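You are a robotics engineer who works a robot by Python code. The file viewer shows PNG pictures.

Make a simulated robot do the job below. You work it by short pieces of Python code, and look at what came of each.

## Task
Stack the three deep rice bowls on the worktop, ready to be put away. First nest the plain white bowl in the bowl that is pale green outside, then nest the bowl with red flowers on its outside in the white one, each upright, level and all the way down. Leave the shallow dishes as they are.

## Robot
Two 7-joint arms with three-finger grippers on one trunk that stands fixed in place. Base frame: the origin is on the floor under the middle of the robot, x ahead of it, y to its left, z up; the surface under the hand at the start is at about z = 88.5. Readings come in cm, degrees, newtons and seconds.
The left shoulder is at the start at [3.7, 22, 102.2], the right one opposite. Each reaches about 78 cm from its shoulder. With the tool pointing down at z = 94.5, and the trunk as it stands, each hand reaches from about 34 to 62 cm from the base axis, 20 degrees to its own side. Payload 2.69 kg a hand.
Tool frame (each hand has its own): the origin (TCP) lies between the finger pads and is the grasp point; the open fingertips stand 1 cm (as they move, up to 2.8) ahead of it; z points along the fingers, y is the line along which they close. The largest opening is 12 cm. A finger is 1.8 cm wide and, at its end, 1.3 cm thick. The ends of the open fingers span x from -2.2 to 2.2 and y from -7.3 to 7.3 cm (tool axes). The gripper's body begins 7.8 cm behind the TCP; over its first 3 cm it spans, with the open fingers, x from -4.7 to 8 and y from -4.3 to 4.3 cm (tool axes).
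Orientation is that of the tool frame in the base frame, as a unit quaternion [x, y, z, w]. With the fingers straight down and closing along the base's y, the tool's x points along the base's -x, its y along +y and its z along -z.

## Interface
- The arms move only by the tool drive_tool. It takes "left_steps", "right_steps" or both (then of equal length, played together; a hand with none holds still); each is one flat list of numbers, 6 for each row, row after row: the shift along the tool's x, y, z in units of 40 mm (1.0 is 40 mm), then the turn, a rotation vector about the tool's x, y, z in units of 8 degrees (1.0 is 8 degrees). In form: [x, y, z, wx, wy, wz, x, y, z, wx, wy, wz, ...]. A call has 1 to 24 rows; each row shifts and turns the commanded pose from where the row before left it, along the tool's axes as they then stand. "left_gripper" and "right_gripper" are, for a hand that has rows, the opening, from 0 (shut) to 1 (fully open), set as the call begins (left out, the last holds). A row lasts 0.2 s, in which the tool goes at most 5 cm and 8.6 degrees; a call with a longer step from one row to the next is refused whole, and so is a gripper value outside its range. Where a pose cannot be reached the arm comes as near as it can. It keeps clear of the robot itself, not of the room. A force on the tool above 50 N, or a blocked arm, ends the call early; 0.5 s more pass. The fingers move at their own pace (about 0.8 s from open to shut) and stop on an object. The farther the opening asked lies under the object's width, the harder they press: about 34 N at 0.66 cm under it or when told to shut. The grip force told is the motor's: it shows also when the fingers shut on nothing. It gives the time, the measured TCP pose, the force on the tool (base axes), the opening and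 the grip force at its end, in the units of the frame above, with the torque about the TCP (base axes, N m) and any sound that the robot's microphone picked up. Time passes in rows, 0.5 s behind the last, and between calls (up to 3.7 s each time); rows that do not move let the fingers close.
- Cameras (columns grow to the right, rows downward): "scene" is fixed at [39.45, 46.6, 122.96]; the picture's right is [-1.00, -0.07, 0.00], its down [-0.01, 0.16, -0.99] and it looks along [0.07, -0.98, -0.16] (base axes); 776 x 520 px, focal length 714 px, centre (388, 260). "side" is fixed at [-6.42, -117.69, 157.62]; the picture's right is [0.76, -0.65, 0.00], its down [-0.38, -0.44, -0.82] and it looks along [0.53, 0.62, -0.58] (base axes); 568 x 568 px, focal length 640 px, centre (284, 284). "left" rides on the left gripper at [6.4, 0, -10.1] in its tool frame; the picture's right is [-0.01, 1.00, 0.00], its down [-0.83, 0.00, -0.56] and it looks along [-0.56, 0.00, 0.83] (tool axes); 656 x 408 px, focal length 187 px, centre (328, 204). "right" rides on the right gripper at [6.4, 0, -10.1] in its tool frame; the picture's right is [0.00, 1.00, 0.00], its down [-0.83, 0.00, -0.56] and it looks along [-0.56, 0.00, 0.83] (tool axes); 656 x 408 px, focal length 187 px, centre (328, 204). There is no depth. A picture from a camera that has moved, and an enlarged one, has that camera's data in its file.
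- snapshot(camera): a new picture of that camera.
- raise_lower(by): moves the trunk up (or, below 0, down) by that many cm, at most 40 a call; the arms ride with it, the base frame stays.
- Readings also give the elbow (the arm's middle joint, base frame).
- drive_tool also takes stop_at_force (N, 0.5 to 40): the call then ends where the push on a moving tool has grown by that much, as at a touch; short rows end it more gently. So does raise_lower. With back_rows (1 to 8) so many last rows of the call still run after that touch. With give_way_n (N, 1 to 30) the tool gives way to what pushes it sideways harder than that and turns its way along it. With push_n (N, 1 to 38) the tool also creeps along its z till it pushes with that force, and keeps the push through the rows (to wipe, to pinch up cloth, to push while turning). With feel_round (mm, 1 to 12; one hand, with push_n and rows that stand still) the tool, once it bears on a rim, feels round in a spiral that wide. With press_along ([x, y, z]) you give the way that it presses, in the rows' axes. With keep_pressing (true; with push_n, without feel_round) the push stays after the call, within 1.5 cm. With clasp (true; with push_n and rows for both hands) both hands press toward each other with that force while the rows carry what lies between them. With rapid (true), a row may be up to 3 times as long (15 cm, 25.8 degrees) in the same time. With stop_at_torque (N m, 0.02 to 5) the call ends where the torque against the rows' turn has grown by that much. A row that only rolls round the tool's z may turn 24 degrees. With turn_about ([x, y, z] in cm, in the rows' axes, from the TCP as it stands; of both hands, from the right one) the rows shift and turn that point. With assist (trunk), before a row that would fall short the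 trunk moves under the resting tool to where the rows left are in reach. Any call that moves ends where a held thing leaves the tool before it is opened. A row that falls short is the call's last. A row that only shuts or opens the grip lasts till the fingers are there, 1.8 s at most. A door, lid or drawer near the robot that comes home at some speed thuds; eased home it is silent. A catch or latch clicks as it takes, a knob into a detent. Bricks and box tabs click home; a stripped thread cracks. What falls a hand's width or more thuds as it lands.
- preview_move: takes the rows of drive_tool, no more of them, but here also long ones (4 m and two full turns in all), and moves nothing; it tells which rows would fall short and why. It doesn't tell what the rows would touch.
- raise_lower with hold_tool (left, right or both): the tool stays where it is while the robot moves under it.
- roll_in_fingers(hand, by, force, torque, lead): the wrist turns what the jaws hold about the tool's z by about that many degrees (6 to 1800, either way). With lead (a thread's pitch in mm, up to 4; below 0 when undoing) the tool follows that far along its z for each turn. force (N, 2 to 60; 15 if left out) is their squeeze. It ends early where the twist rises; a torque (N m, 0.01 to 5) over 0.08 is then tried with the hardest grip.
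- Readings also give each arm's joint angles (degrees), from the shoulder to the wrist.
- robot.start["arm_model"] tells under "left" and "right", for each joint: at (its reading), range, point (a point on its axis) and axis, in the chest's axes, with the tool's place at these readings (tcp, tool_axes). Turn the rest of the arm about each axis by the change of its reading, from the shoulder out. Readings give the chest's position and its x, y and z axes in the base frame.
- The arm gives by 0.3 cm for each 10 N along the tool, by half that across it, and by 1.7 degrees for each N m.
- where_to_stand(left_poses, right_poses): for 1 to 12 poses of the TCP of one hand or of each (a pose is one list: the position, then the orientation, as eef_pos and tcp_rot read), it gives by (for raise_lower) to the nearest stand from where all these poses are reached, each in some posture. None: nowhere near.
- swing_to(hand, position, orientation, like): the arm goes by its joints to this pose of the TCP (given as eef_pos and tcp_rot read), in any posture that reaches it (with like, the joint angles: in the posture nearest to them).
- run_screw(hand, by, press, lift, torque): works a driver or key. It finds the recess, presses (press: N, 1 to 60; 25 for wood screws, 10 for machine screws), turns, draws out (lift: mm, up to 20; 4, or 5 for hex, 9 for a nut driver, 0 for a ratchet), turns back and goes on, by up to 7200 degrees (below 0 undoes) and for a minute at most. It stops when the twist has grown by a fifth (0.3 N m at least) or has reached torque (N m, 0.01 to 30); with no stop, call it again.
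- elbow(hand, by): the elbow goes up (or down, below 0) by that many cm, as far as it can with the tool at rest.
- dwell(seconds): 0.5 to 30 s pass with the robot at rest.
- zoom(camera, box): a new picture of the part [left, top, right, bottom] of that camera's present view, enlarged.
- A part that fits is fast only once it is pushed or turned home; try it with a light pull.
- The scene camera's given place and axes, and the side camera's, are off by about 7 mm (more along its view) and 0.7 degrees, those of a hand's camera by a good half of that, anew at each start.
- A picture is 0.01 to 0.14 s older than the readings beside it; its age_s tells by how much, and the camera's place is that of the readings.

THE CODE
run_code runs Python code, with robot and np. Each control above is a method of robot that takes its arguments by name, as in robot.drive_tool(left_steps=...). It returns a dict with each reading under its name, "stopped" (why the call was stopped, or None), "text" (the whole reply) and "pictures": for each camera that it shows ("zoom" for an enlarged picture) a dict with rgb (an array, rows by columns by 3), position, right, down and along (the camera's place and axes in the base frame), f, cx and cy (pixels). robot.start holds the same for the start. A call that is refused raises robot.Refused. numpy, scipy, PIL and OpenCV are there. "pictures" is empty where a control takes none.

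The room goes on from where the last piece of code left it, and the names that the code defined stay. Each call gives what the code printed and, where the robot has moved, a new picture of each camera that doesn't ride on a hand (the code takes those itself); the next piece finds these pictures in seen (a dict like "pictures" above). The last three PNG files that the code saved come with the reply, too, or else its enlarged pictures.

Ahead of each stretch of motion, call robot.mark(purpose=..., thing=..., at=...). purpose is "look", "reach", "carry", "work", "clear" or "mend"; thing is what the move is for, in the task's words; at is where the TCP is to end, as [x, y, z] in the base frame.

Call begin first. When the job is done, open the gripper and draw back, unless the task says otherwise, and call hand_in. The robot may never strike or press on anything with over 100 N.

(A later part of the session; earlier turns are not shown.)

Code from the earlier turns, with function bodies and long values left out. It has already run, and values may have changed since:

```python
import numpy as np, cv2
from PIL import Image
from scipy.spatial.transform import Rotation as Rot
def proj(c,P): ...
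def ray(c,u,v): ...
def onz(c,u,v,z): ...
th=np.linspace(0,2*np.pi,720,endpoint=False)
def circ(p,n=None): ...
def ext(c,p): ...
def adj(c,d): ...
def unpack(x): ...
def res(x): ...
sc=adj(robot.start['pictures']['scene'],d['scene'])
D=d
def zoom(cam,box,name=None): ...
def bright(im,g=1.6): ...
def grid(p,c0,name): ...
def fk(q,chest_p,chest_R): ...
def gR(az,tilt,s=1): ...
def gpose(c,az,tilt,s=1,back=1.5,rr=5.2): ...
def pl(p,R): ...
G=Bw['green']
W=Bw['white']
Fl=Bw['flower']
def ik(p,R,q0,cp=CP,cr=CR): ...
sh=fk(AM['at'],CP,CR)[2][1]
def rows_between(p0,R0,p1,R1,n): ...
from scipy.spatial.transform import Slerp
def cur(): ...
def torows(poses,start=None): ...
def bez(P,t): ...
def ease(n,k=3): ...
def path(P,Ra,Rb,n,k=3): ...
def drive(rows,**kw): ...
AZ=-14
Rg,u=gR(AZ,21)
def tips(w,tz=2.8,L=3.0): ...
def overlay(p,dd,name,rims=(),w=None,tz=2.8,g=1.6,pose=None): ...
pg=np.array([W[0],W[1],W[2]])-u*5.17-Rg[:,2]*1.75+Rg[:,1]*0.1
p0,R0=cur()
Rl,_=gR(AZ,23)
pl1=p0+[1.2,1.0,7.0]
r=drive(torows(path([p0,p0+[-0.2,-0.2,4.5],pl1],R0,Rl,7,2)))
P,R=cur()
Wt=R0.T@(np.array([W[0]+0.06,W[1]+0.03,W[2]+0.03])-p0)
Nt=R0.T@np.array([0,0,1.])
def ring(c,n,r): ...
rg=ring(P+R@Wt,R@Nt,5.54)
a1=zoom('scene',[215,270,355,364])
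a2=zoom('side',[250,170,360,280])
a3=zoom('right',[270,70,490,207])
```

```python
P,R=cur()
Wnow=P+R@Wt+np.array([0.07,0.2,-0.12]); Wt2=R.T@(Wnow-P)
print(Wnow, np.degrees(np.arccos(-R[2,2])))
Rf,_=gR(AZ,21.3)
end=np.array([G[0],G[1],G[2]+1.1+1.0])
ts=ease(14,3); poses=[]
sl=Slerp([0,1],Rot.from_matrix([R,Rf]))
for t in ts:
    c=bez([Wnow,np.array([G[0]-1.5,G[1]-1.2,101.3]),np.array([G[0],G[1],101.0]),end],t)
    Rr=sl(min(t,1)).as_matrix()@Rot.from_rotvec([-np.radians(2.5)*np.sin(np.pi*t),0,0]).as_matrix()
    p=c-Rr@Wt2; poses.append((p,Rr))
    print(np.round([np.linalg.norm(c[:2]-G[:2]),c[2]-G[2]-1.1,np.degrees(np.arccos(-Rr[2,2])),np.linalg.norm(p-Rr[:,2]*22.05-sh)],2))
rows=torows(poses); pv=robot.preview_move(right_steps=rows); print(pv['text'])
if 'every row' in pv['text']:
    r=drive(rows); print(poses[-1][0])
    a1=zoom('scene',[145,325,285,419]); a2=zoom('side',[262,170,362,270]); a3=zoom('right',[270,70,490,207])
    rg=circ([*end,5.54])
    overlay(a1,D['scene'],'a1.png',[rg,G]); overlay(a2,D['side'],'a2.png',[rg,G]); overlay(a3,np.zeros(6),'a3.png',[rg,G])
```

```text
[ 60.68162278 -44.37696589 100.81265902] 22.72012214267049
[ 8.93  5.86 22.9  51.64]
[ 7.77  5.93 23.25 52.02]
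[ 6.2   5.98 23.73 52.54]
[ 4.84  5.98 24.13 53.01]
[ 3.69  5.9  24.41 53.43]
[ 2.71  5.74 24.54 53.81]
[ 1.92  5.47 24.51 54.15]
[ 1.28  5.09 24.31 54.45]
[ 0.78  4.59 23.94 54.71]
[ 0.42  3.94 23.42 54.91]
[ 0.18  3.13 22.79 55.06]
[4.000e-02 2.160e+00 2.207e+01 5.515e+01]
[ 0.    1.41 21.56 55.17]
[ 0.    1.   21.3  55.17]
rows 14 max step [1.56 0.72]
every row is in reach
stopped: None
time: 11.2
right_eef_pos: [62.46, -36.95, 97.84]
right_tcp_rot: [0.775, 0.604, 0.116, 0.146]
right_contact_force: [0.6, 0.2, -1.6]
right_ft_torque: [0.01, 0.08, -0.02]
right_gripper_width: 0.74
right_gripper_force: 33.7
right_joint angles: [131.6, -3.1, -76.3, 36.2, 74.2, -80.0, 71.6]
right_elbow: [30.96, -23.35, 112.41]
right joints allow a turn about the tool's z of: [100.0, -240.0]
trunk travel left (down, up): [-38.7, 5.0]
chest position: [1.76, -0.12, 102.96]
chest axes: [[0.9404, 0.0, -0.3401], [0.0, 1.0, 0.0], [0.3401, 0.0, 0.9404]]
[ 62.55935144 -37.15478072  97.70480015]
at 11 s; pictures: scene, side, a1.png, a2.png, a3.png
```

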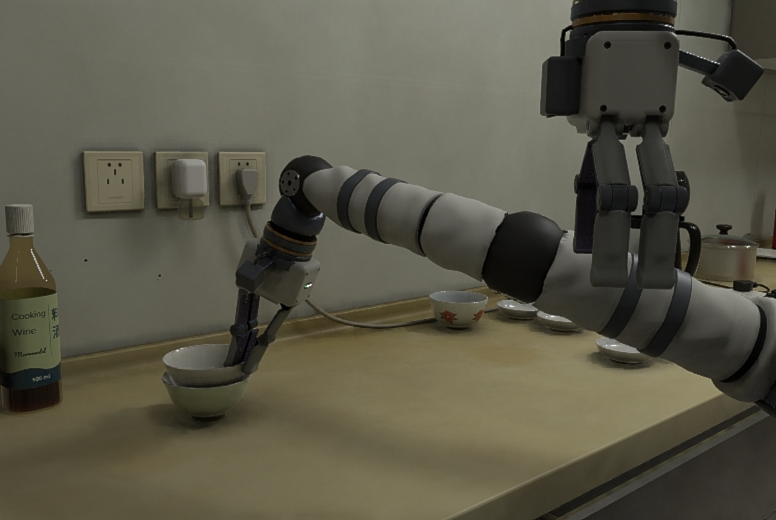

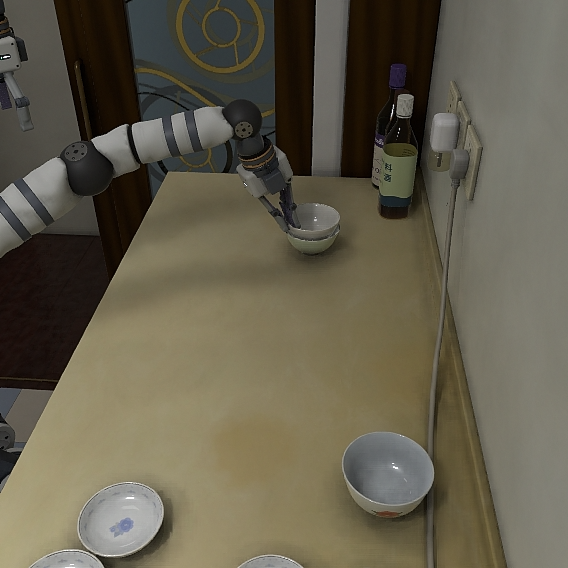

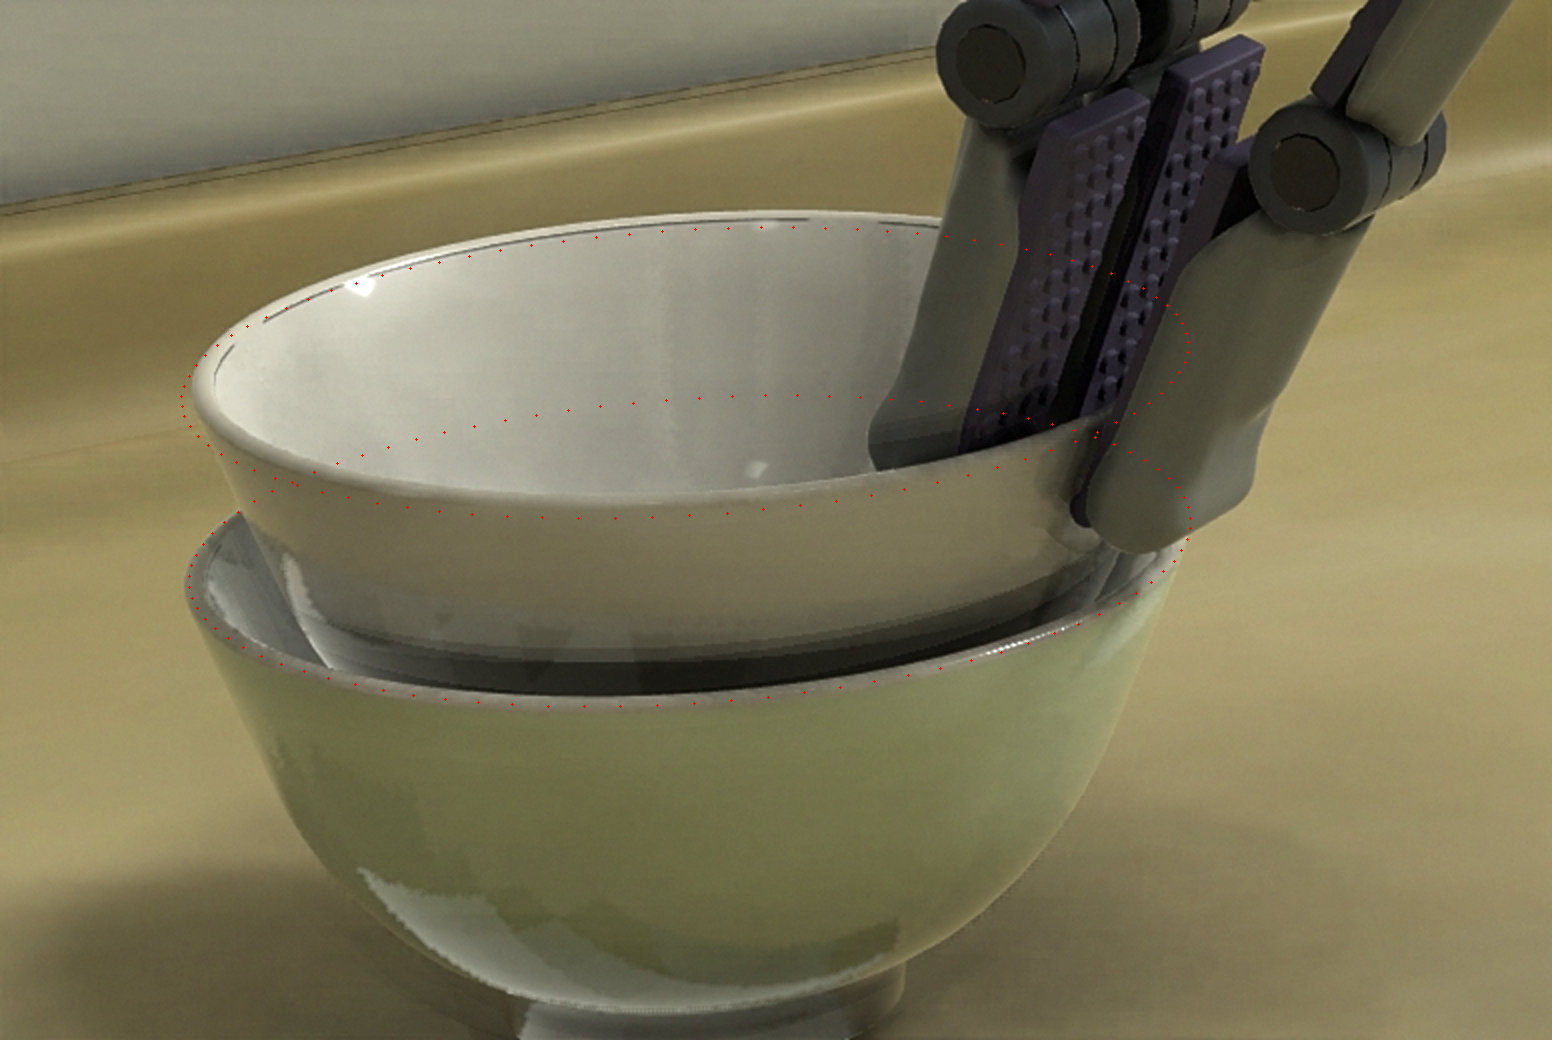

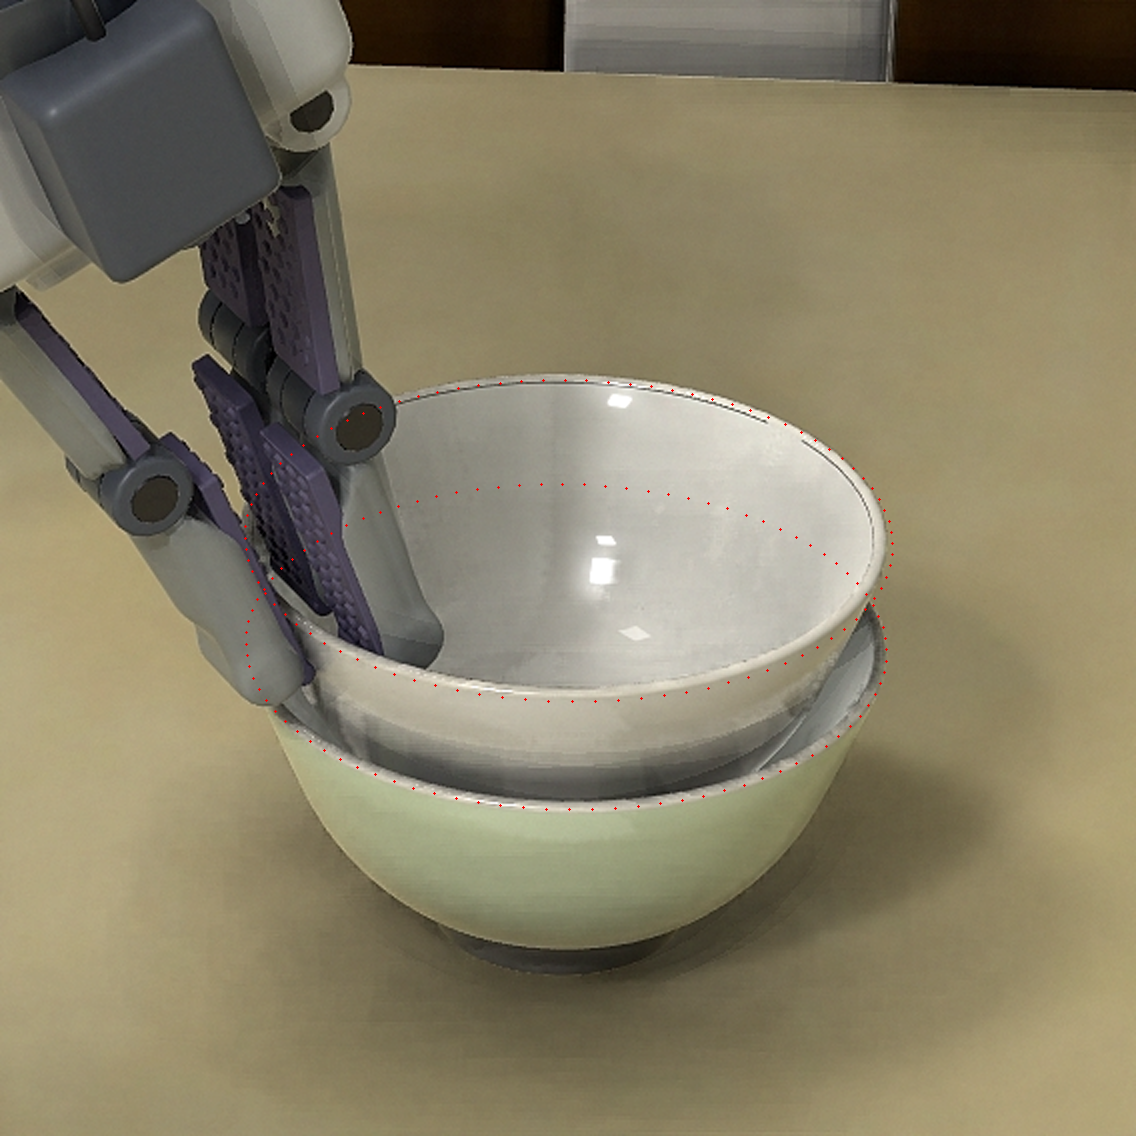

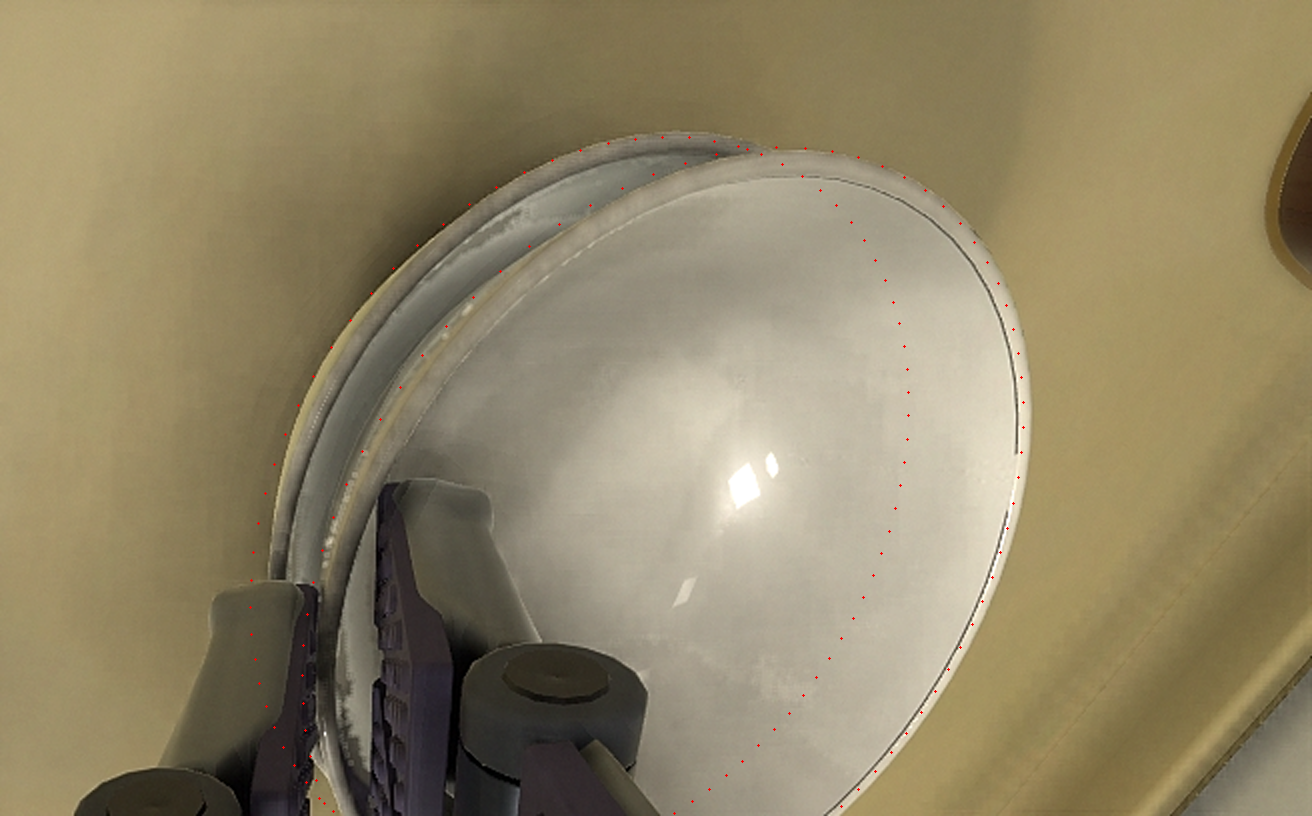

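```python
P,R=cur()
poses=[(P+np.array([0.12*min(1,(i+1)/3),0.0,-0.18*(i+1)]),R) for i in range(9)]
r=drive(torows(poses),stop_at_force=2.0)
rg=circ([G[0],G[1],G[2]+1.1,5.54])
a1=zoom('scene',[145,325,285,419]); a2=zoom('side',[262,170,362,270])
overlay(a1,D['scene'],'a1.png',[rg,G]); overlay(a2,D['side'],'a2.png',[rg,G])
```

```text
rows 9 max step [0.18 0.  ]
stopped: stopped in row 8 (right hand): the force on the tool changed by as much as was asked; the commanded pose now lies on the row's line, as far along as the tool got
time: 13.3
right_eef_pos: [62.56, -36.93, 96.88]
right_tcp_rot: [0.775, 0.604, 0.118, 0.147]
right_contact_force: [1.1, -0.4, 0.9]
right_ft_torque: [0.01, -0.02, 0.0]
right_gripper_width: 0.74
right_gripper_force: 34.1
right_joint angles: [130.2, -4.4, -79.2, 38.5, 77.9, -79.7, 70.1]
right_elbow: [31.62, -22.71, 111.71]
right joints allow a turn about the tool's z of: [100.0, -240.0]
trunk travel left (down, up): [-38.7, 5.1]
chest position: [1.79, 0.02, 102.85]
chest axes: [[0.9396, 0.0, -0.3422], [0.0, 1.0, 0.0], [0.3422, 0.0, 0.9396]]
stopped in row 8 (right hand): the force on the tool changed by as much as was asked; the commanded pose now lies on the row's line, as far along as the tool got
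at 13 s; pictures: scene, side, a1.png, a2.png
```

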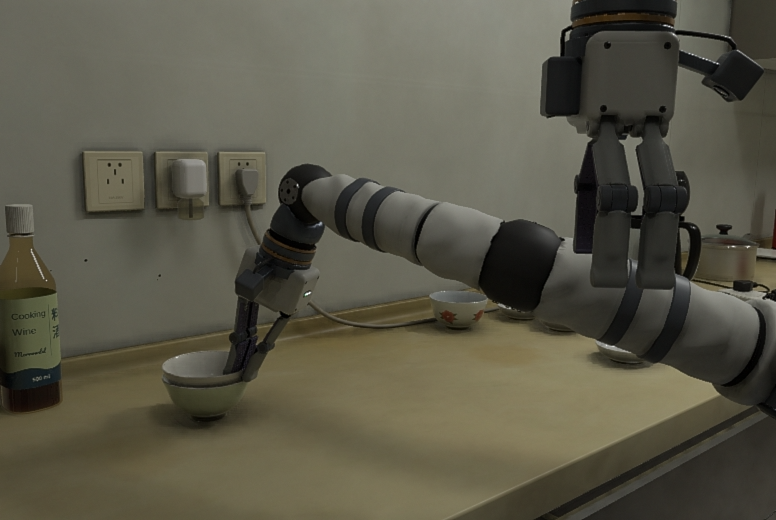

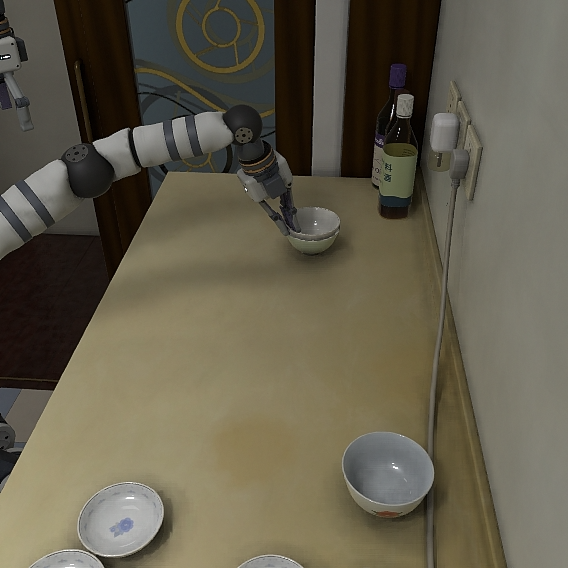

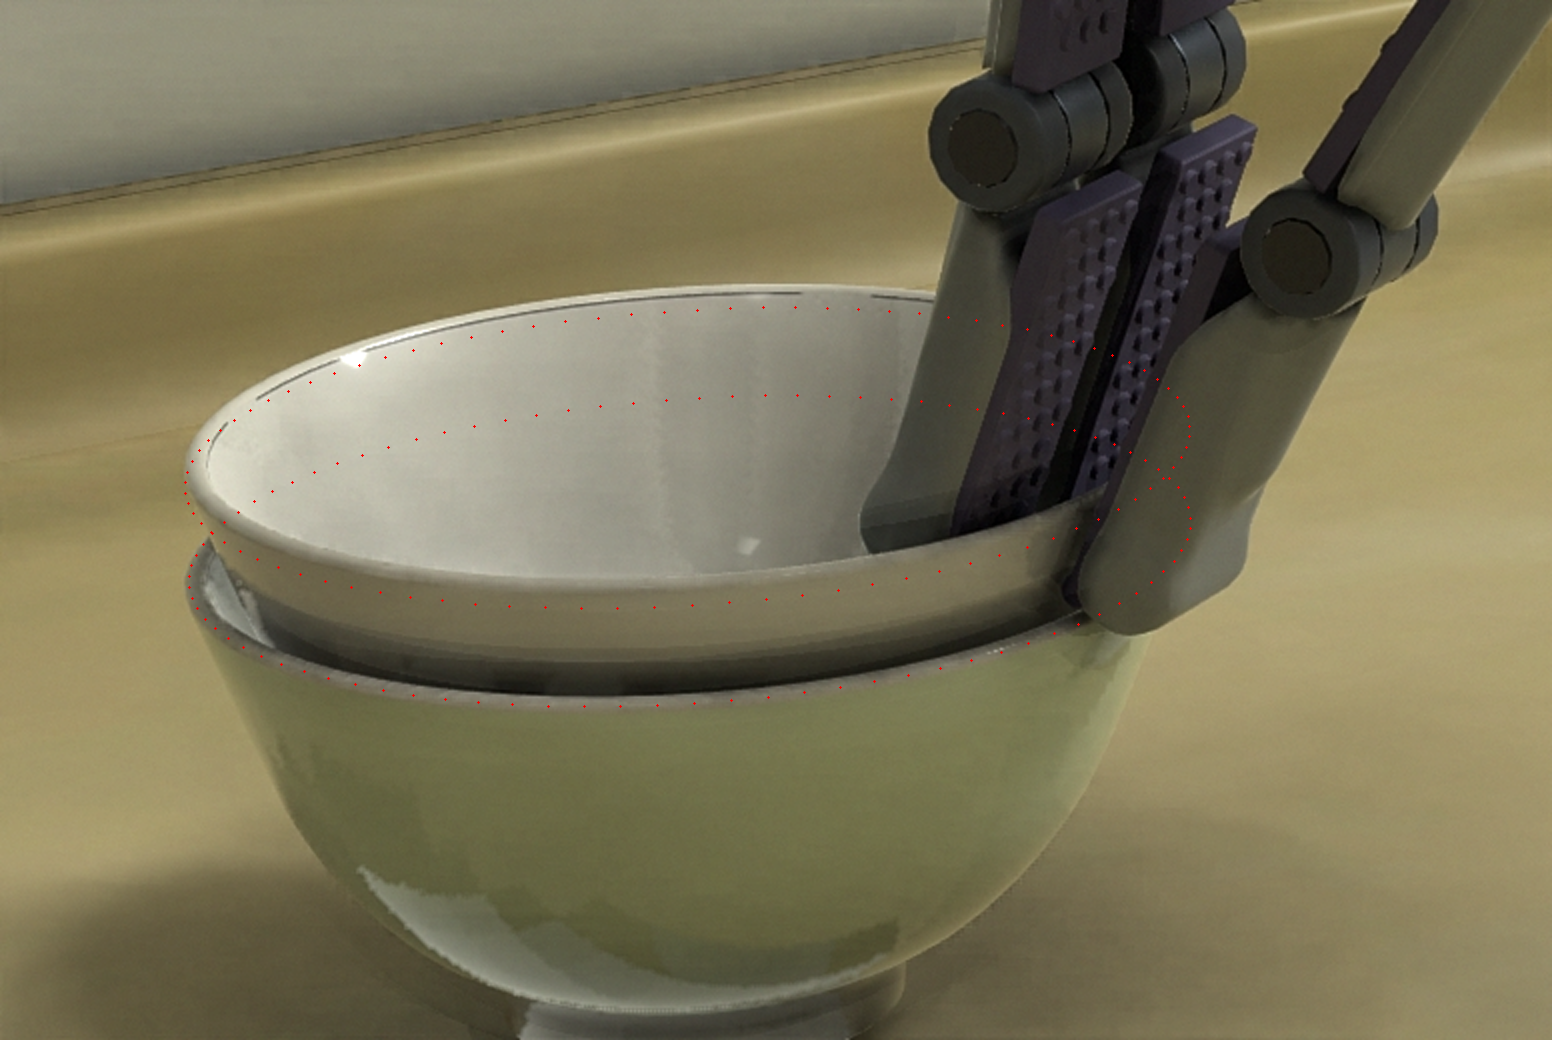

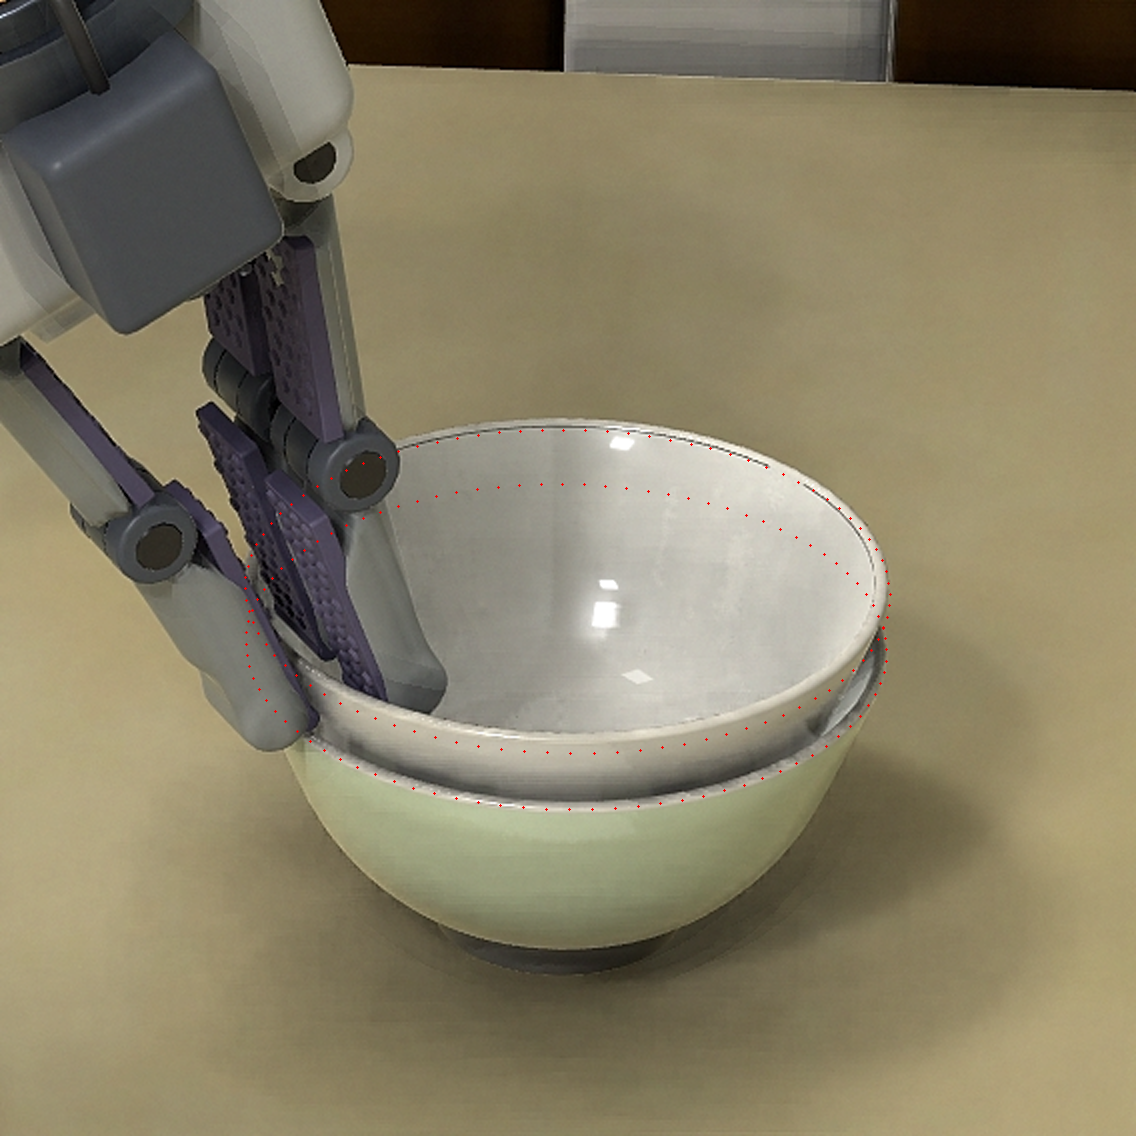

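```python
P,R=cur()
robot.mark(purpose='clear',thing='plain white bowl',at=[float(v) for v in P-R[:,2]*5])
r=drive([0.0]*6,right_gripper=0.16)
a1=zoom('scene',[145,325,285,419]); a2=zoom('side',[262,170,362,270])
overlay(a1,D['scene'],'a1.png',[rg,G]); overlay(a2,D['side'],'a2.png',[rg,G])
```

```text
stopped: None
time: 14.0
right_eef_pos: [62.56, -36.93, 96.87]
right_tcp_rot: [0.775, 0.604, 0.118, 0.147]
right_contact_force: [0.0, -0.1, 0.0]
right_mean force: [0.31, 0.13, 0.1]
right_ft_torque: [0.0, 0.03, 0.02]
right_gripper_width: 1.89
right_gripper_force: 0.1
right_joint angles: [130.1, -4.4, -79.2, 38.5, 77.9, -79.7, 70.1]
right_elbow: [31.62, -22.71, 111.71]
right joints allow a turn about the tool's z of: [100.0, -240.0]
trunk travel left (down, up): [-38.7, 5.1]
chest position: [1.78, 0.02, 102.85]
chest axes: [[0.9397, 0.0, -0.3421], [0.0, 1.0, 0.0], [0.3421, 0.0, 0.9397]]
at 14 s; pictures: scene, side, a1.png, a2.png
```

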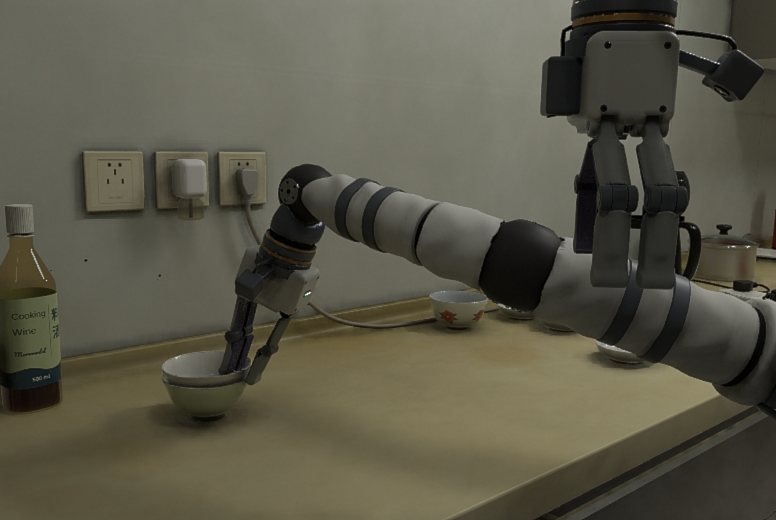

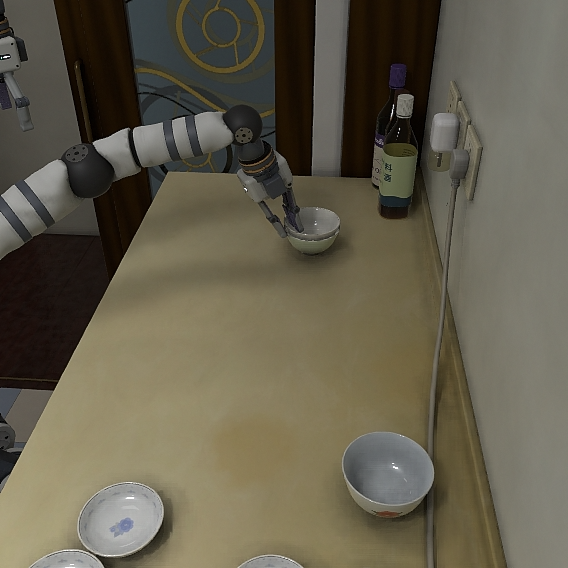

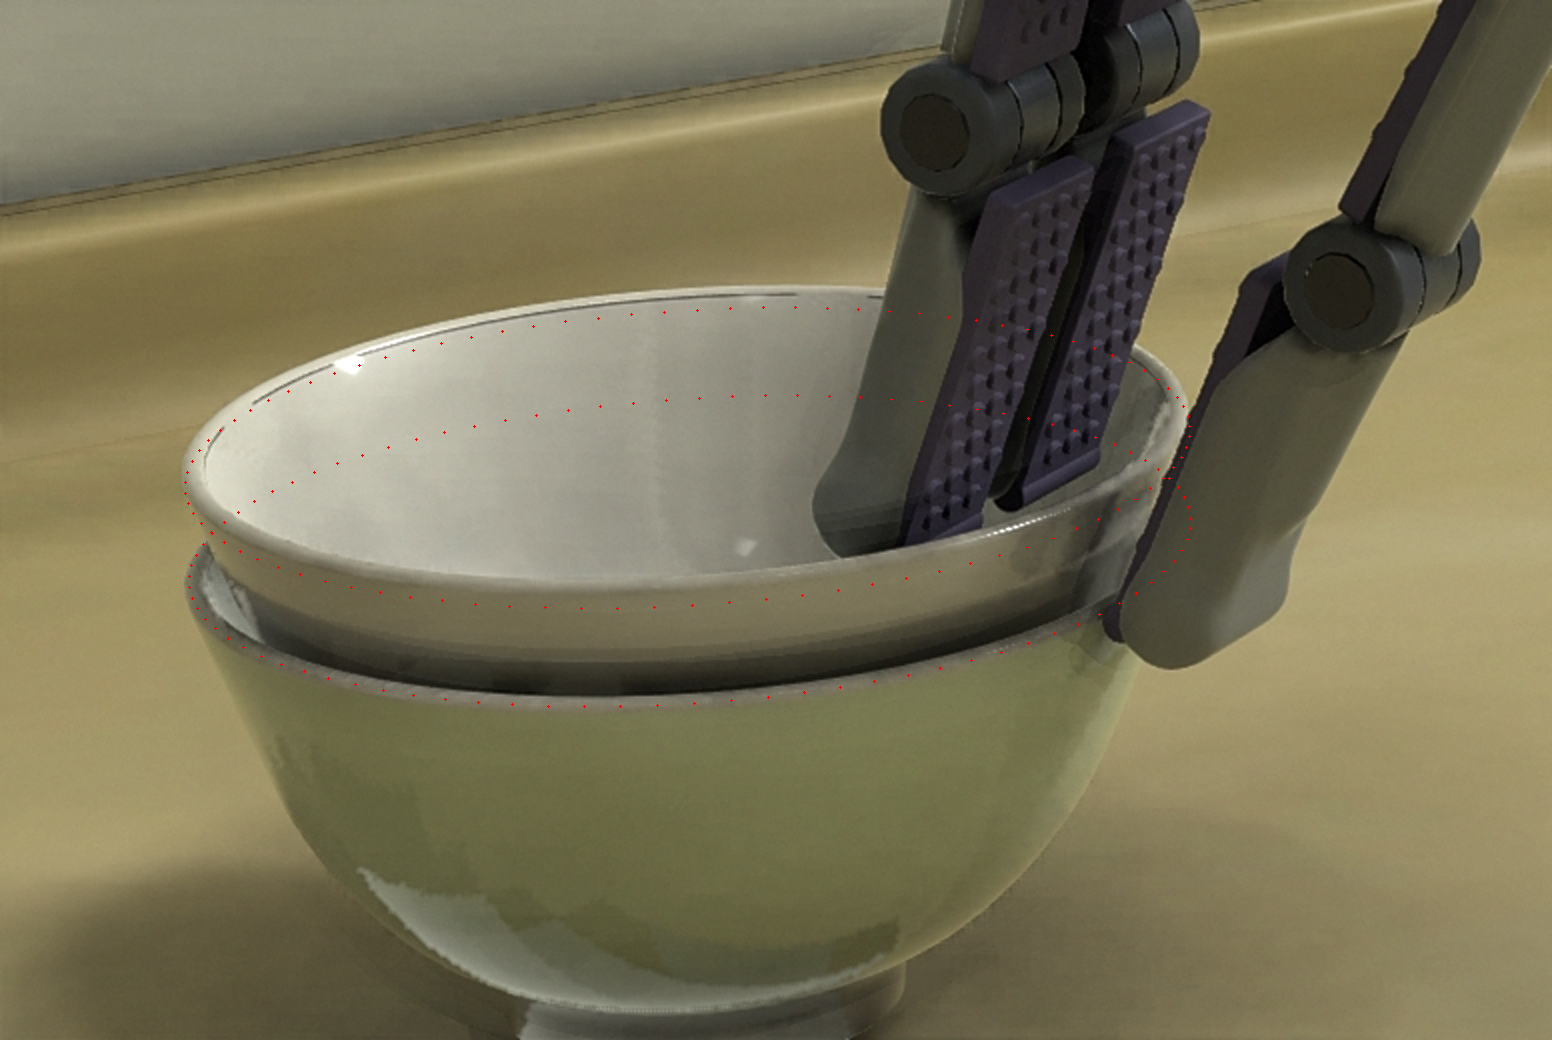

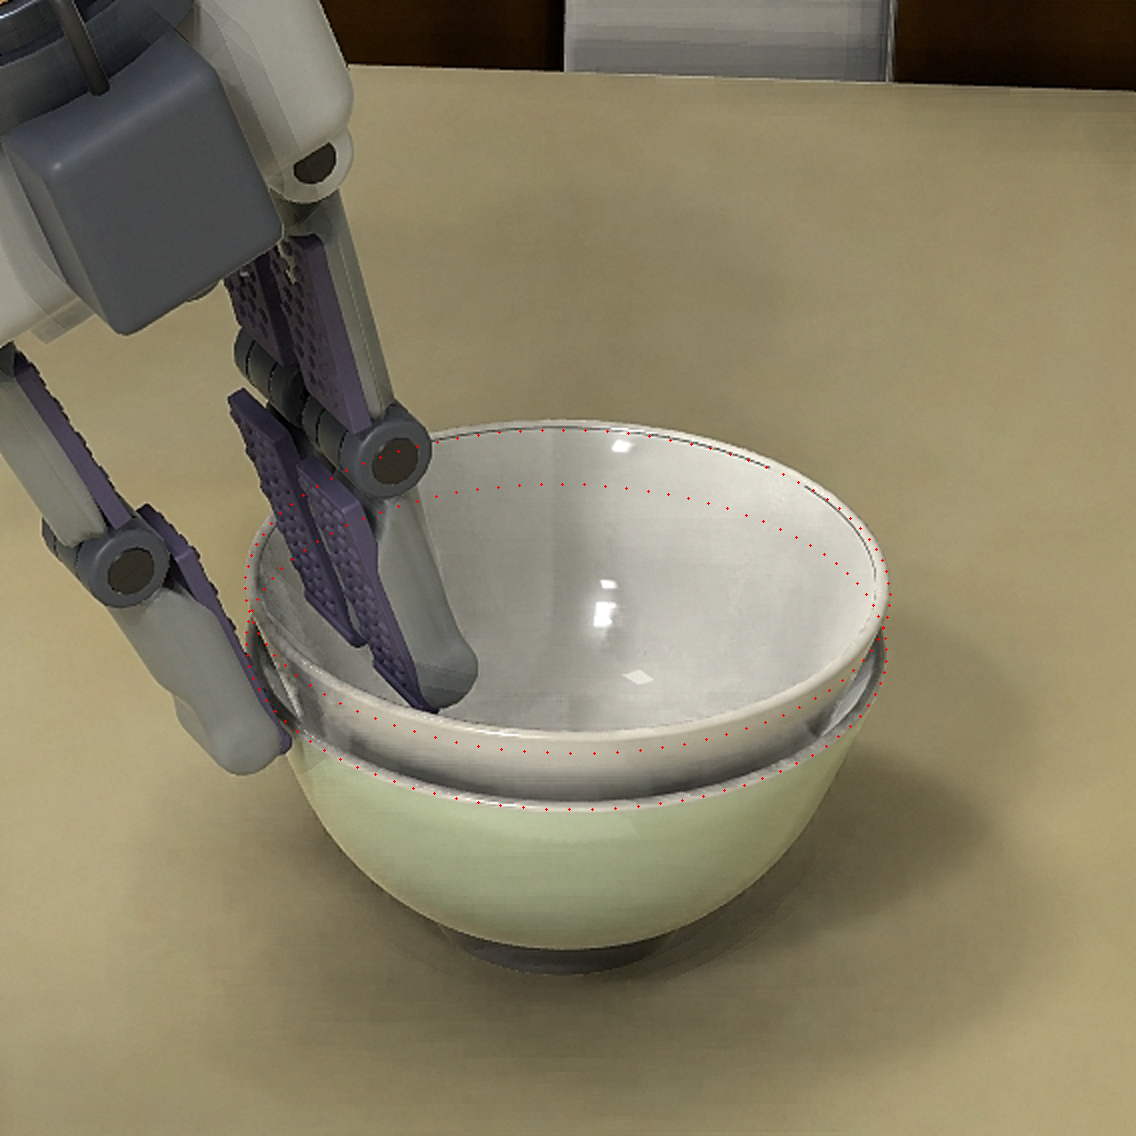

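```python
P,R=cur()
# camera housing extent, from the left hand in the first picture
pL=np.array(robot.start['left_eef_pos']); RL=Rot.from_quat(robot.start['left_tcp_rot']).as_matrix()
for uv in [(735,50),(762,68),(742,101),(712,85)]:
    dd=ray(sc,*uv); pt=sc['position']+dd*(pL[1]-sc['position'][1])/dd[1]; t_=RL.T@(pt-pL)
    print('housing',t_.round(1),'depth below TCP at 57 deg',round(t_[0]*np.sin(np.radians(57))+t_[2]*np.cos(np.radians(57)),1))
def cR(az,beta):
    e=np.array([np.cos(np.radians(az)),np.sin(np.radians(az)),0]); a=np.radians(beta)
    z=np.array([0,0,-1.])*np.cos(a)+e*np.sin(a); y=np.array([-e[1],e[0],0])
    return np.stack([np.cross(y,z),y,z],1),e
Rc,e=cR(-64,57)
X0,Z0=0.35,0.42
pf=Fl[:3]-Rc[:,0]*X0-Rc[:,2]*Z0
pref=pf-Rc[:,2]*5.5
back=P-R[:,2]*4.5
poses1=path([P,back],R,R,4,2)
poses2=path([back,back+[-6,-5,5],pref-Rc[:,2]*9+[4,0,0],pref],R,Rc,19,3)
rows1=torows(poses1); rows2=torows(poses2,(back,R))
print(pf,pref,np.linalg.norm(pf-Rc[:,2]*22.05-sh))
print(robot.preview_move(right_steps=rows1+rows2+torows([(pf,Rc)],(pref,Rc)))['text'])
print(np.array([p for p,_ in poses2]).round(1))
```

```text
housing [  6.9  -0.  -13. ] depth below TCP at 57 deg -1.2
housing [  8.7  -0.  -11.9] depth below TCP at 57 deg 0.8
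housing [ 7.7 -0.  -9.8] depth below TCP at 57 deg 1.1
housing [  5.7  -0.  -10.8] depth below TCP at 57 deg -1.1
rows 4 max step [1.5 0. ]
rows 19 max step [4.18 3.86]
[ 35.44049538 -87.20906812  94.86586339] [ 33.41842599 -83.0632115   97.86137808] 54.132731409115166
rows 1 max step [5.5 0. ]
every row is in reach
[[ 60.6 -36.9 101.3]
 [ 59.7 -37.7 101.8]
 [ 58.3 -39.5 102.5]
 [ 56.6 -41.7 103. ]
 [ 54.7 -44.3 103.3]
 [ 52.7 -47.2 103.5]
 [ 50.6 -50.4 103.5]
 [ 48.4 -53.8 103.5]
 [ 46.3 -57.3 103.3]
 [ 44.1 -60.9 103. ]
 [ 42.1 -64.5 102.6]
 [ 40.1 -68.  102.2]
 [ 38.4 -71.3 101.6]
 [ 36.8 -74.4 101. ]
 [ 35.5 -77.2 100.3]
 [ 34.4 -79.6  99.5]
 [ 33.7 -81.6  98.7]
 [ 33.5 -82.6  98.1]
 [ 33.4 -83.1  97.9]]
at 14 s; pictures: scene, side
```

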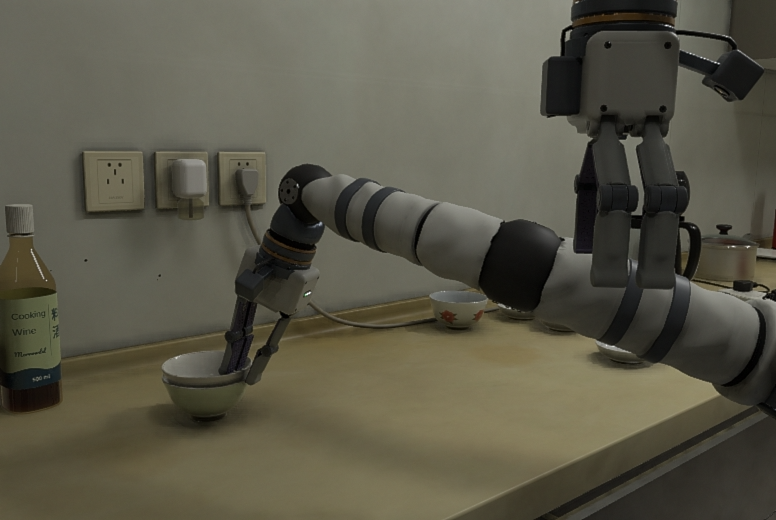

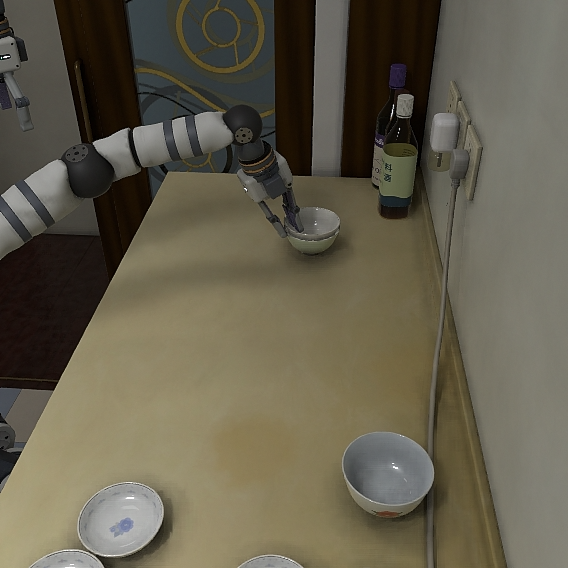

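```python
r=drive(rows1)
robot.mark(purpose='reach',thing='bowl with red flowers',at=[float(v) for v in pf])
r=drive(rows2,right_gripper=1.0)
print(pref,Rot.from_matrix(Rc).as_quat())
a1=zoom('scene',[400,245,540,339]); a2=zoom('side',[290,350,460,520]); a3=zoom('right',[198,110,458,272])
overlay(a1,D['scene'],'a1.png',[Fl],12.0,1.0); overlay(a2,D['side'],'a2.png',[Fl],12.0,1.0); overlay(a3,np.zeros(6),'a3.png',[Fl],12.0,1.0)
```

```text
stopped: None
time: 15.2
right_eef_pos: [61.19, -36.62, 100.99]
right_tcp_rot: [0.775, 0.605, 0.115, 0.146]
right_contact_force: [0.6, 0.2, 1.2]
right_ft_torque: [-0.03, -0.02, 0.01]
right_gripper_width: 1.89
right_gripper_force: 0.1
right_joint angles: [134.8, -4.9, -79.4, 38.6, 75.3, -84.1, 70.4]
right_elbow: [30.44, -22.17, 114.11]
right joints allow a turn about the tool's z of: [100.0, -240.0]
trunk travel left (down, up): [-38.7, 5.1]
chest position: [1.78, 0.02, 102.85]
chest axes: [[0.9397, 0.0, -0.342], [0.0, 1.0, 0.0], [0.342, 0.0, 0.9397]]
stopped: None
time: 19.4
right_eef_pos: [33.4, -83.31, 98.03]
right_tcp_rot: [0.464, 0.747, -0.254, 0.402]
right_contact_force: [0.2, 0.1, -0.3]
right_ft_torque: [0.0, -0.04, -0.02]
right_gripper_width: 11.97
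right_gripper_force: 0.0
right_joint angles: [142.6, 32.6, -78.1, 65.3, 96.7, -31.2, -56.4]
right_elbow: [23.16, -39.97, 114.59]
right joints allow a turn about the tool's z of: [230.0, -160.0]
trunk travel left (down, up): [-38.7, 5.1]
chest position: [1.72, 0.12, 103.03]
chest axes: [[0.9422, 0.0, -0.3351], [0.0, 1.0, 0.0001], [0.3351, -0.0001, 0.9422]]
[ 33.41842599 -83.0632115   97.86137808] [ 0.46570212  0.74527918 -0.25285562  0.40465358]
at 19 s; pictures: scene, side, a1.png, a2.png, a3.png
```

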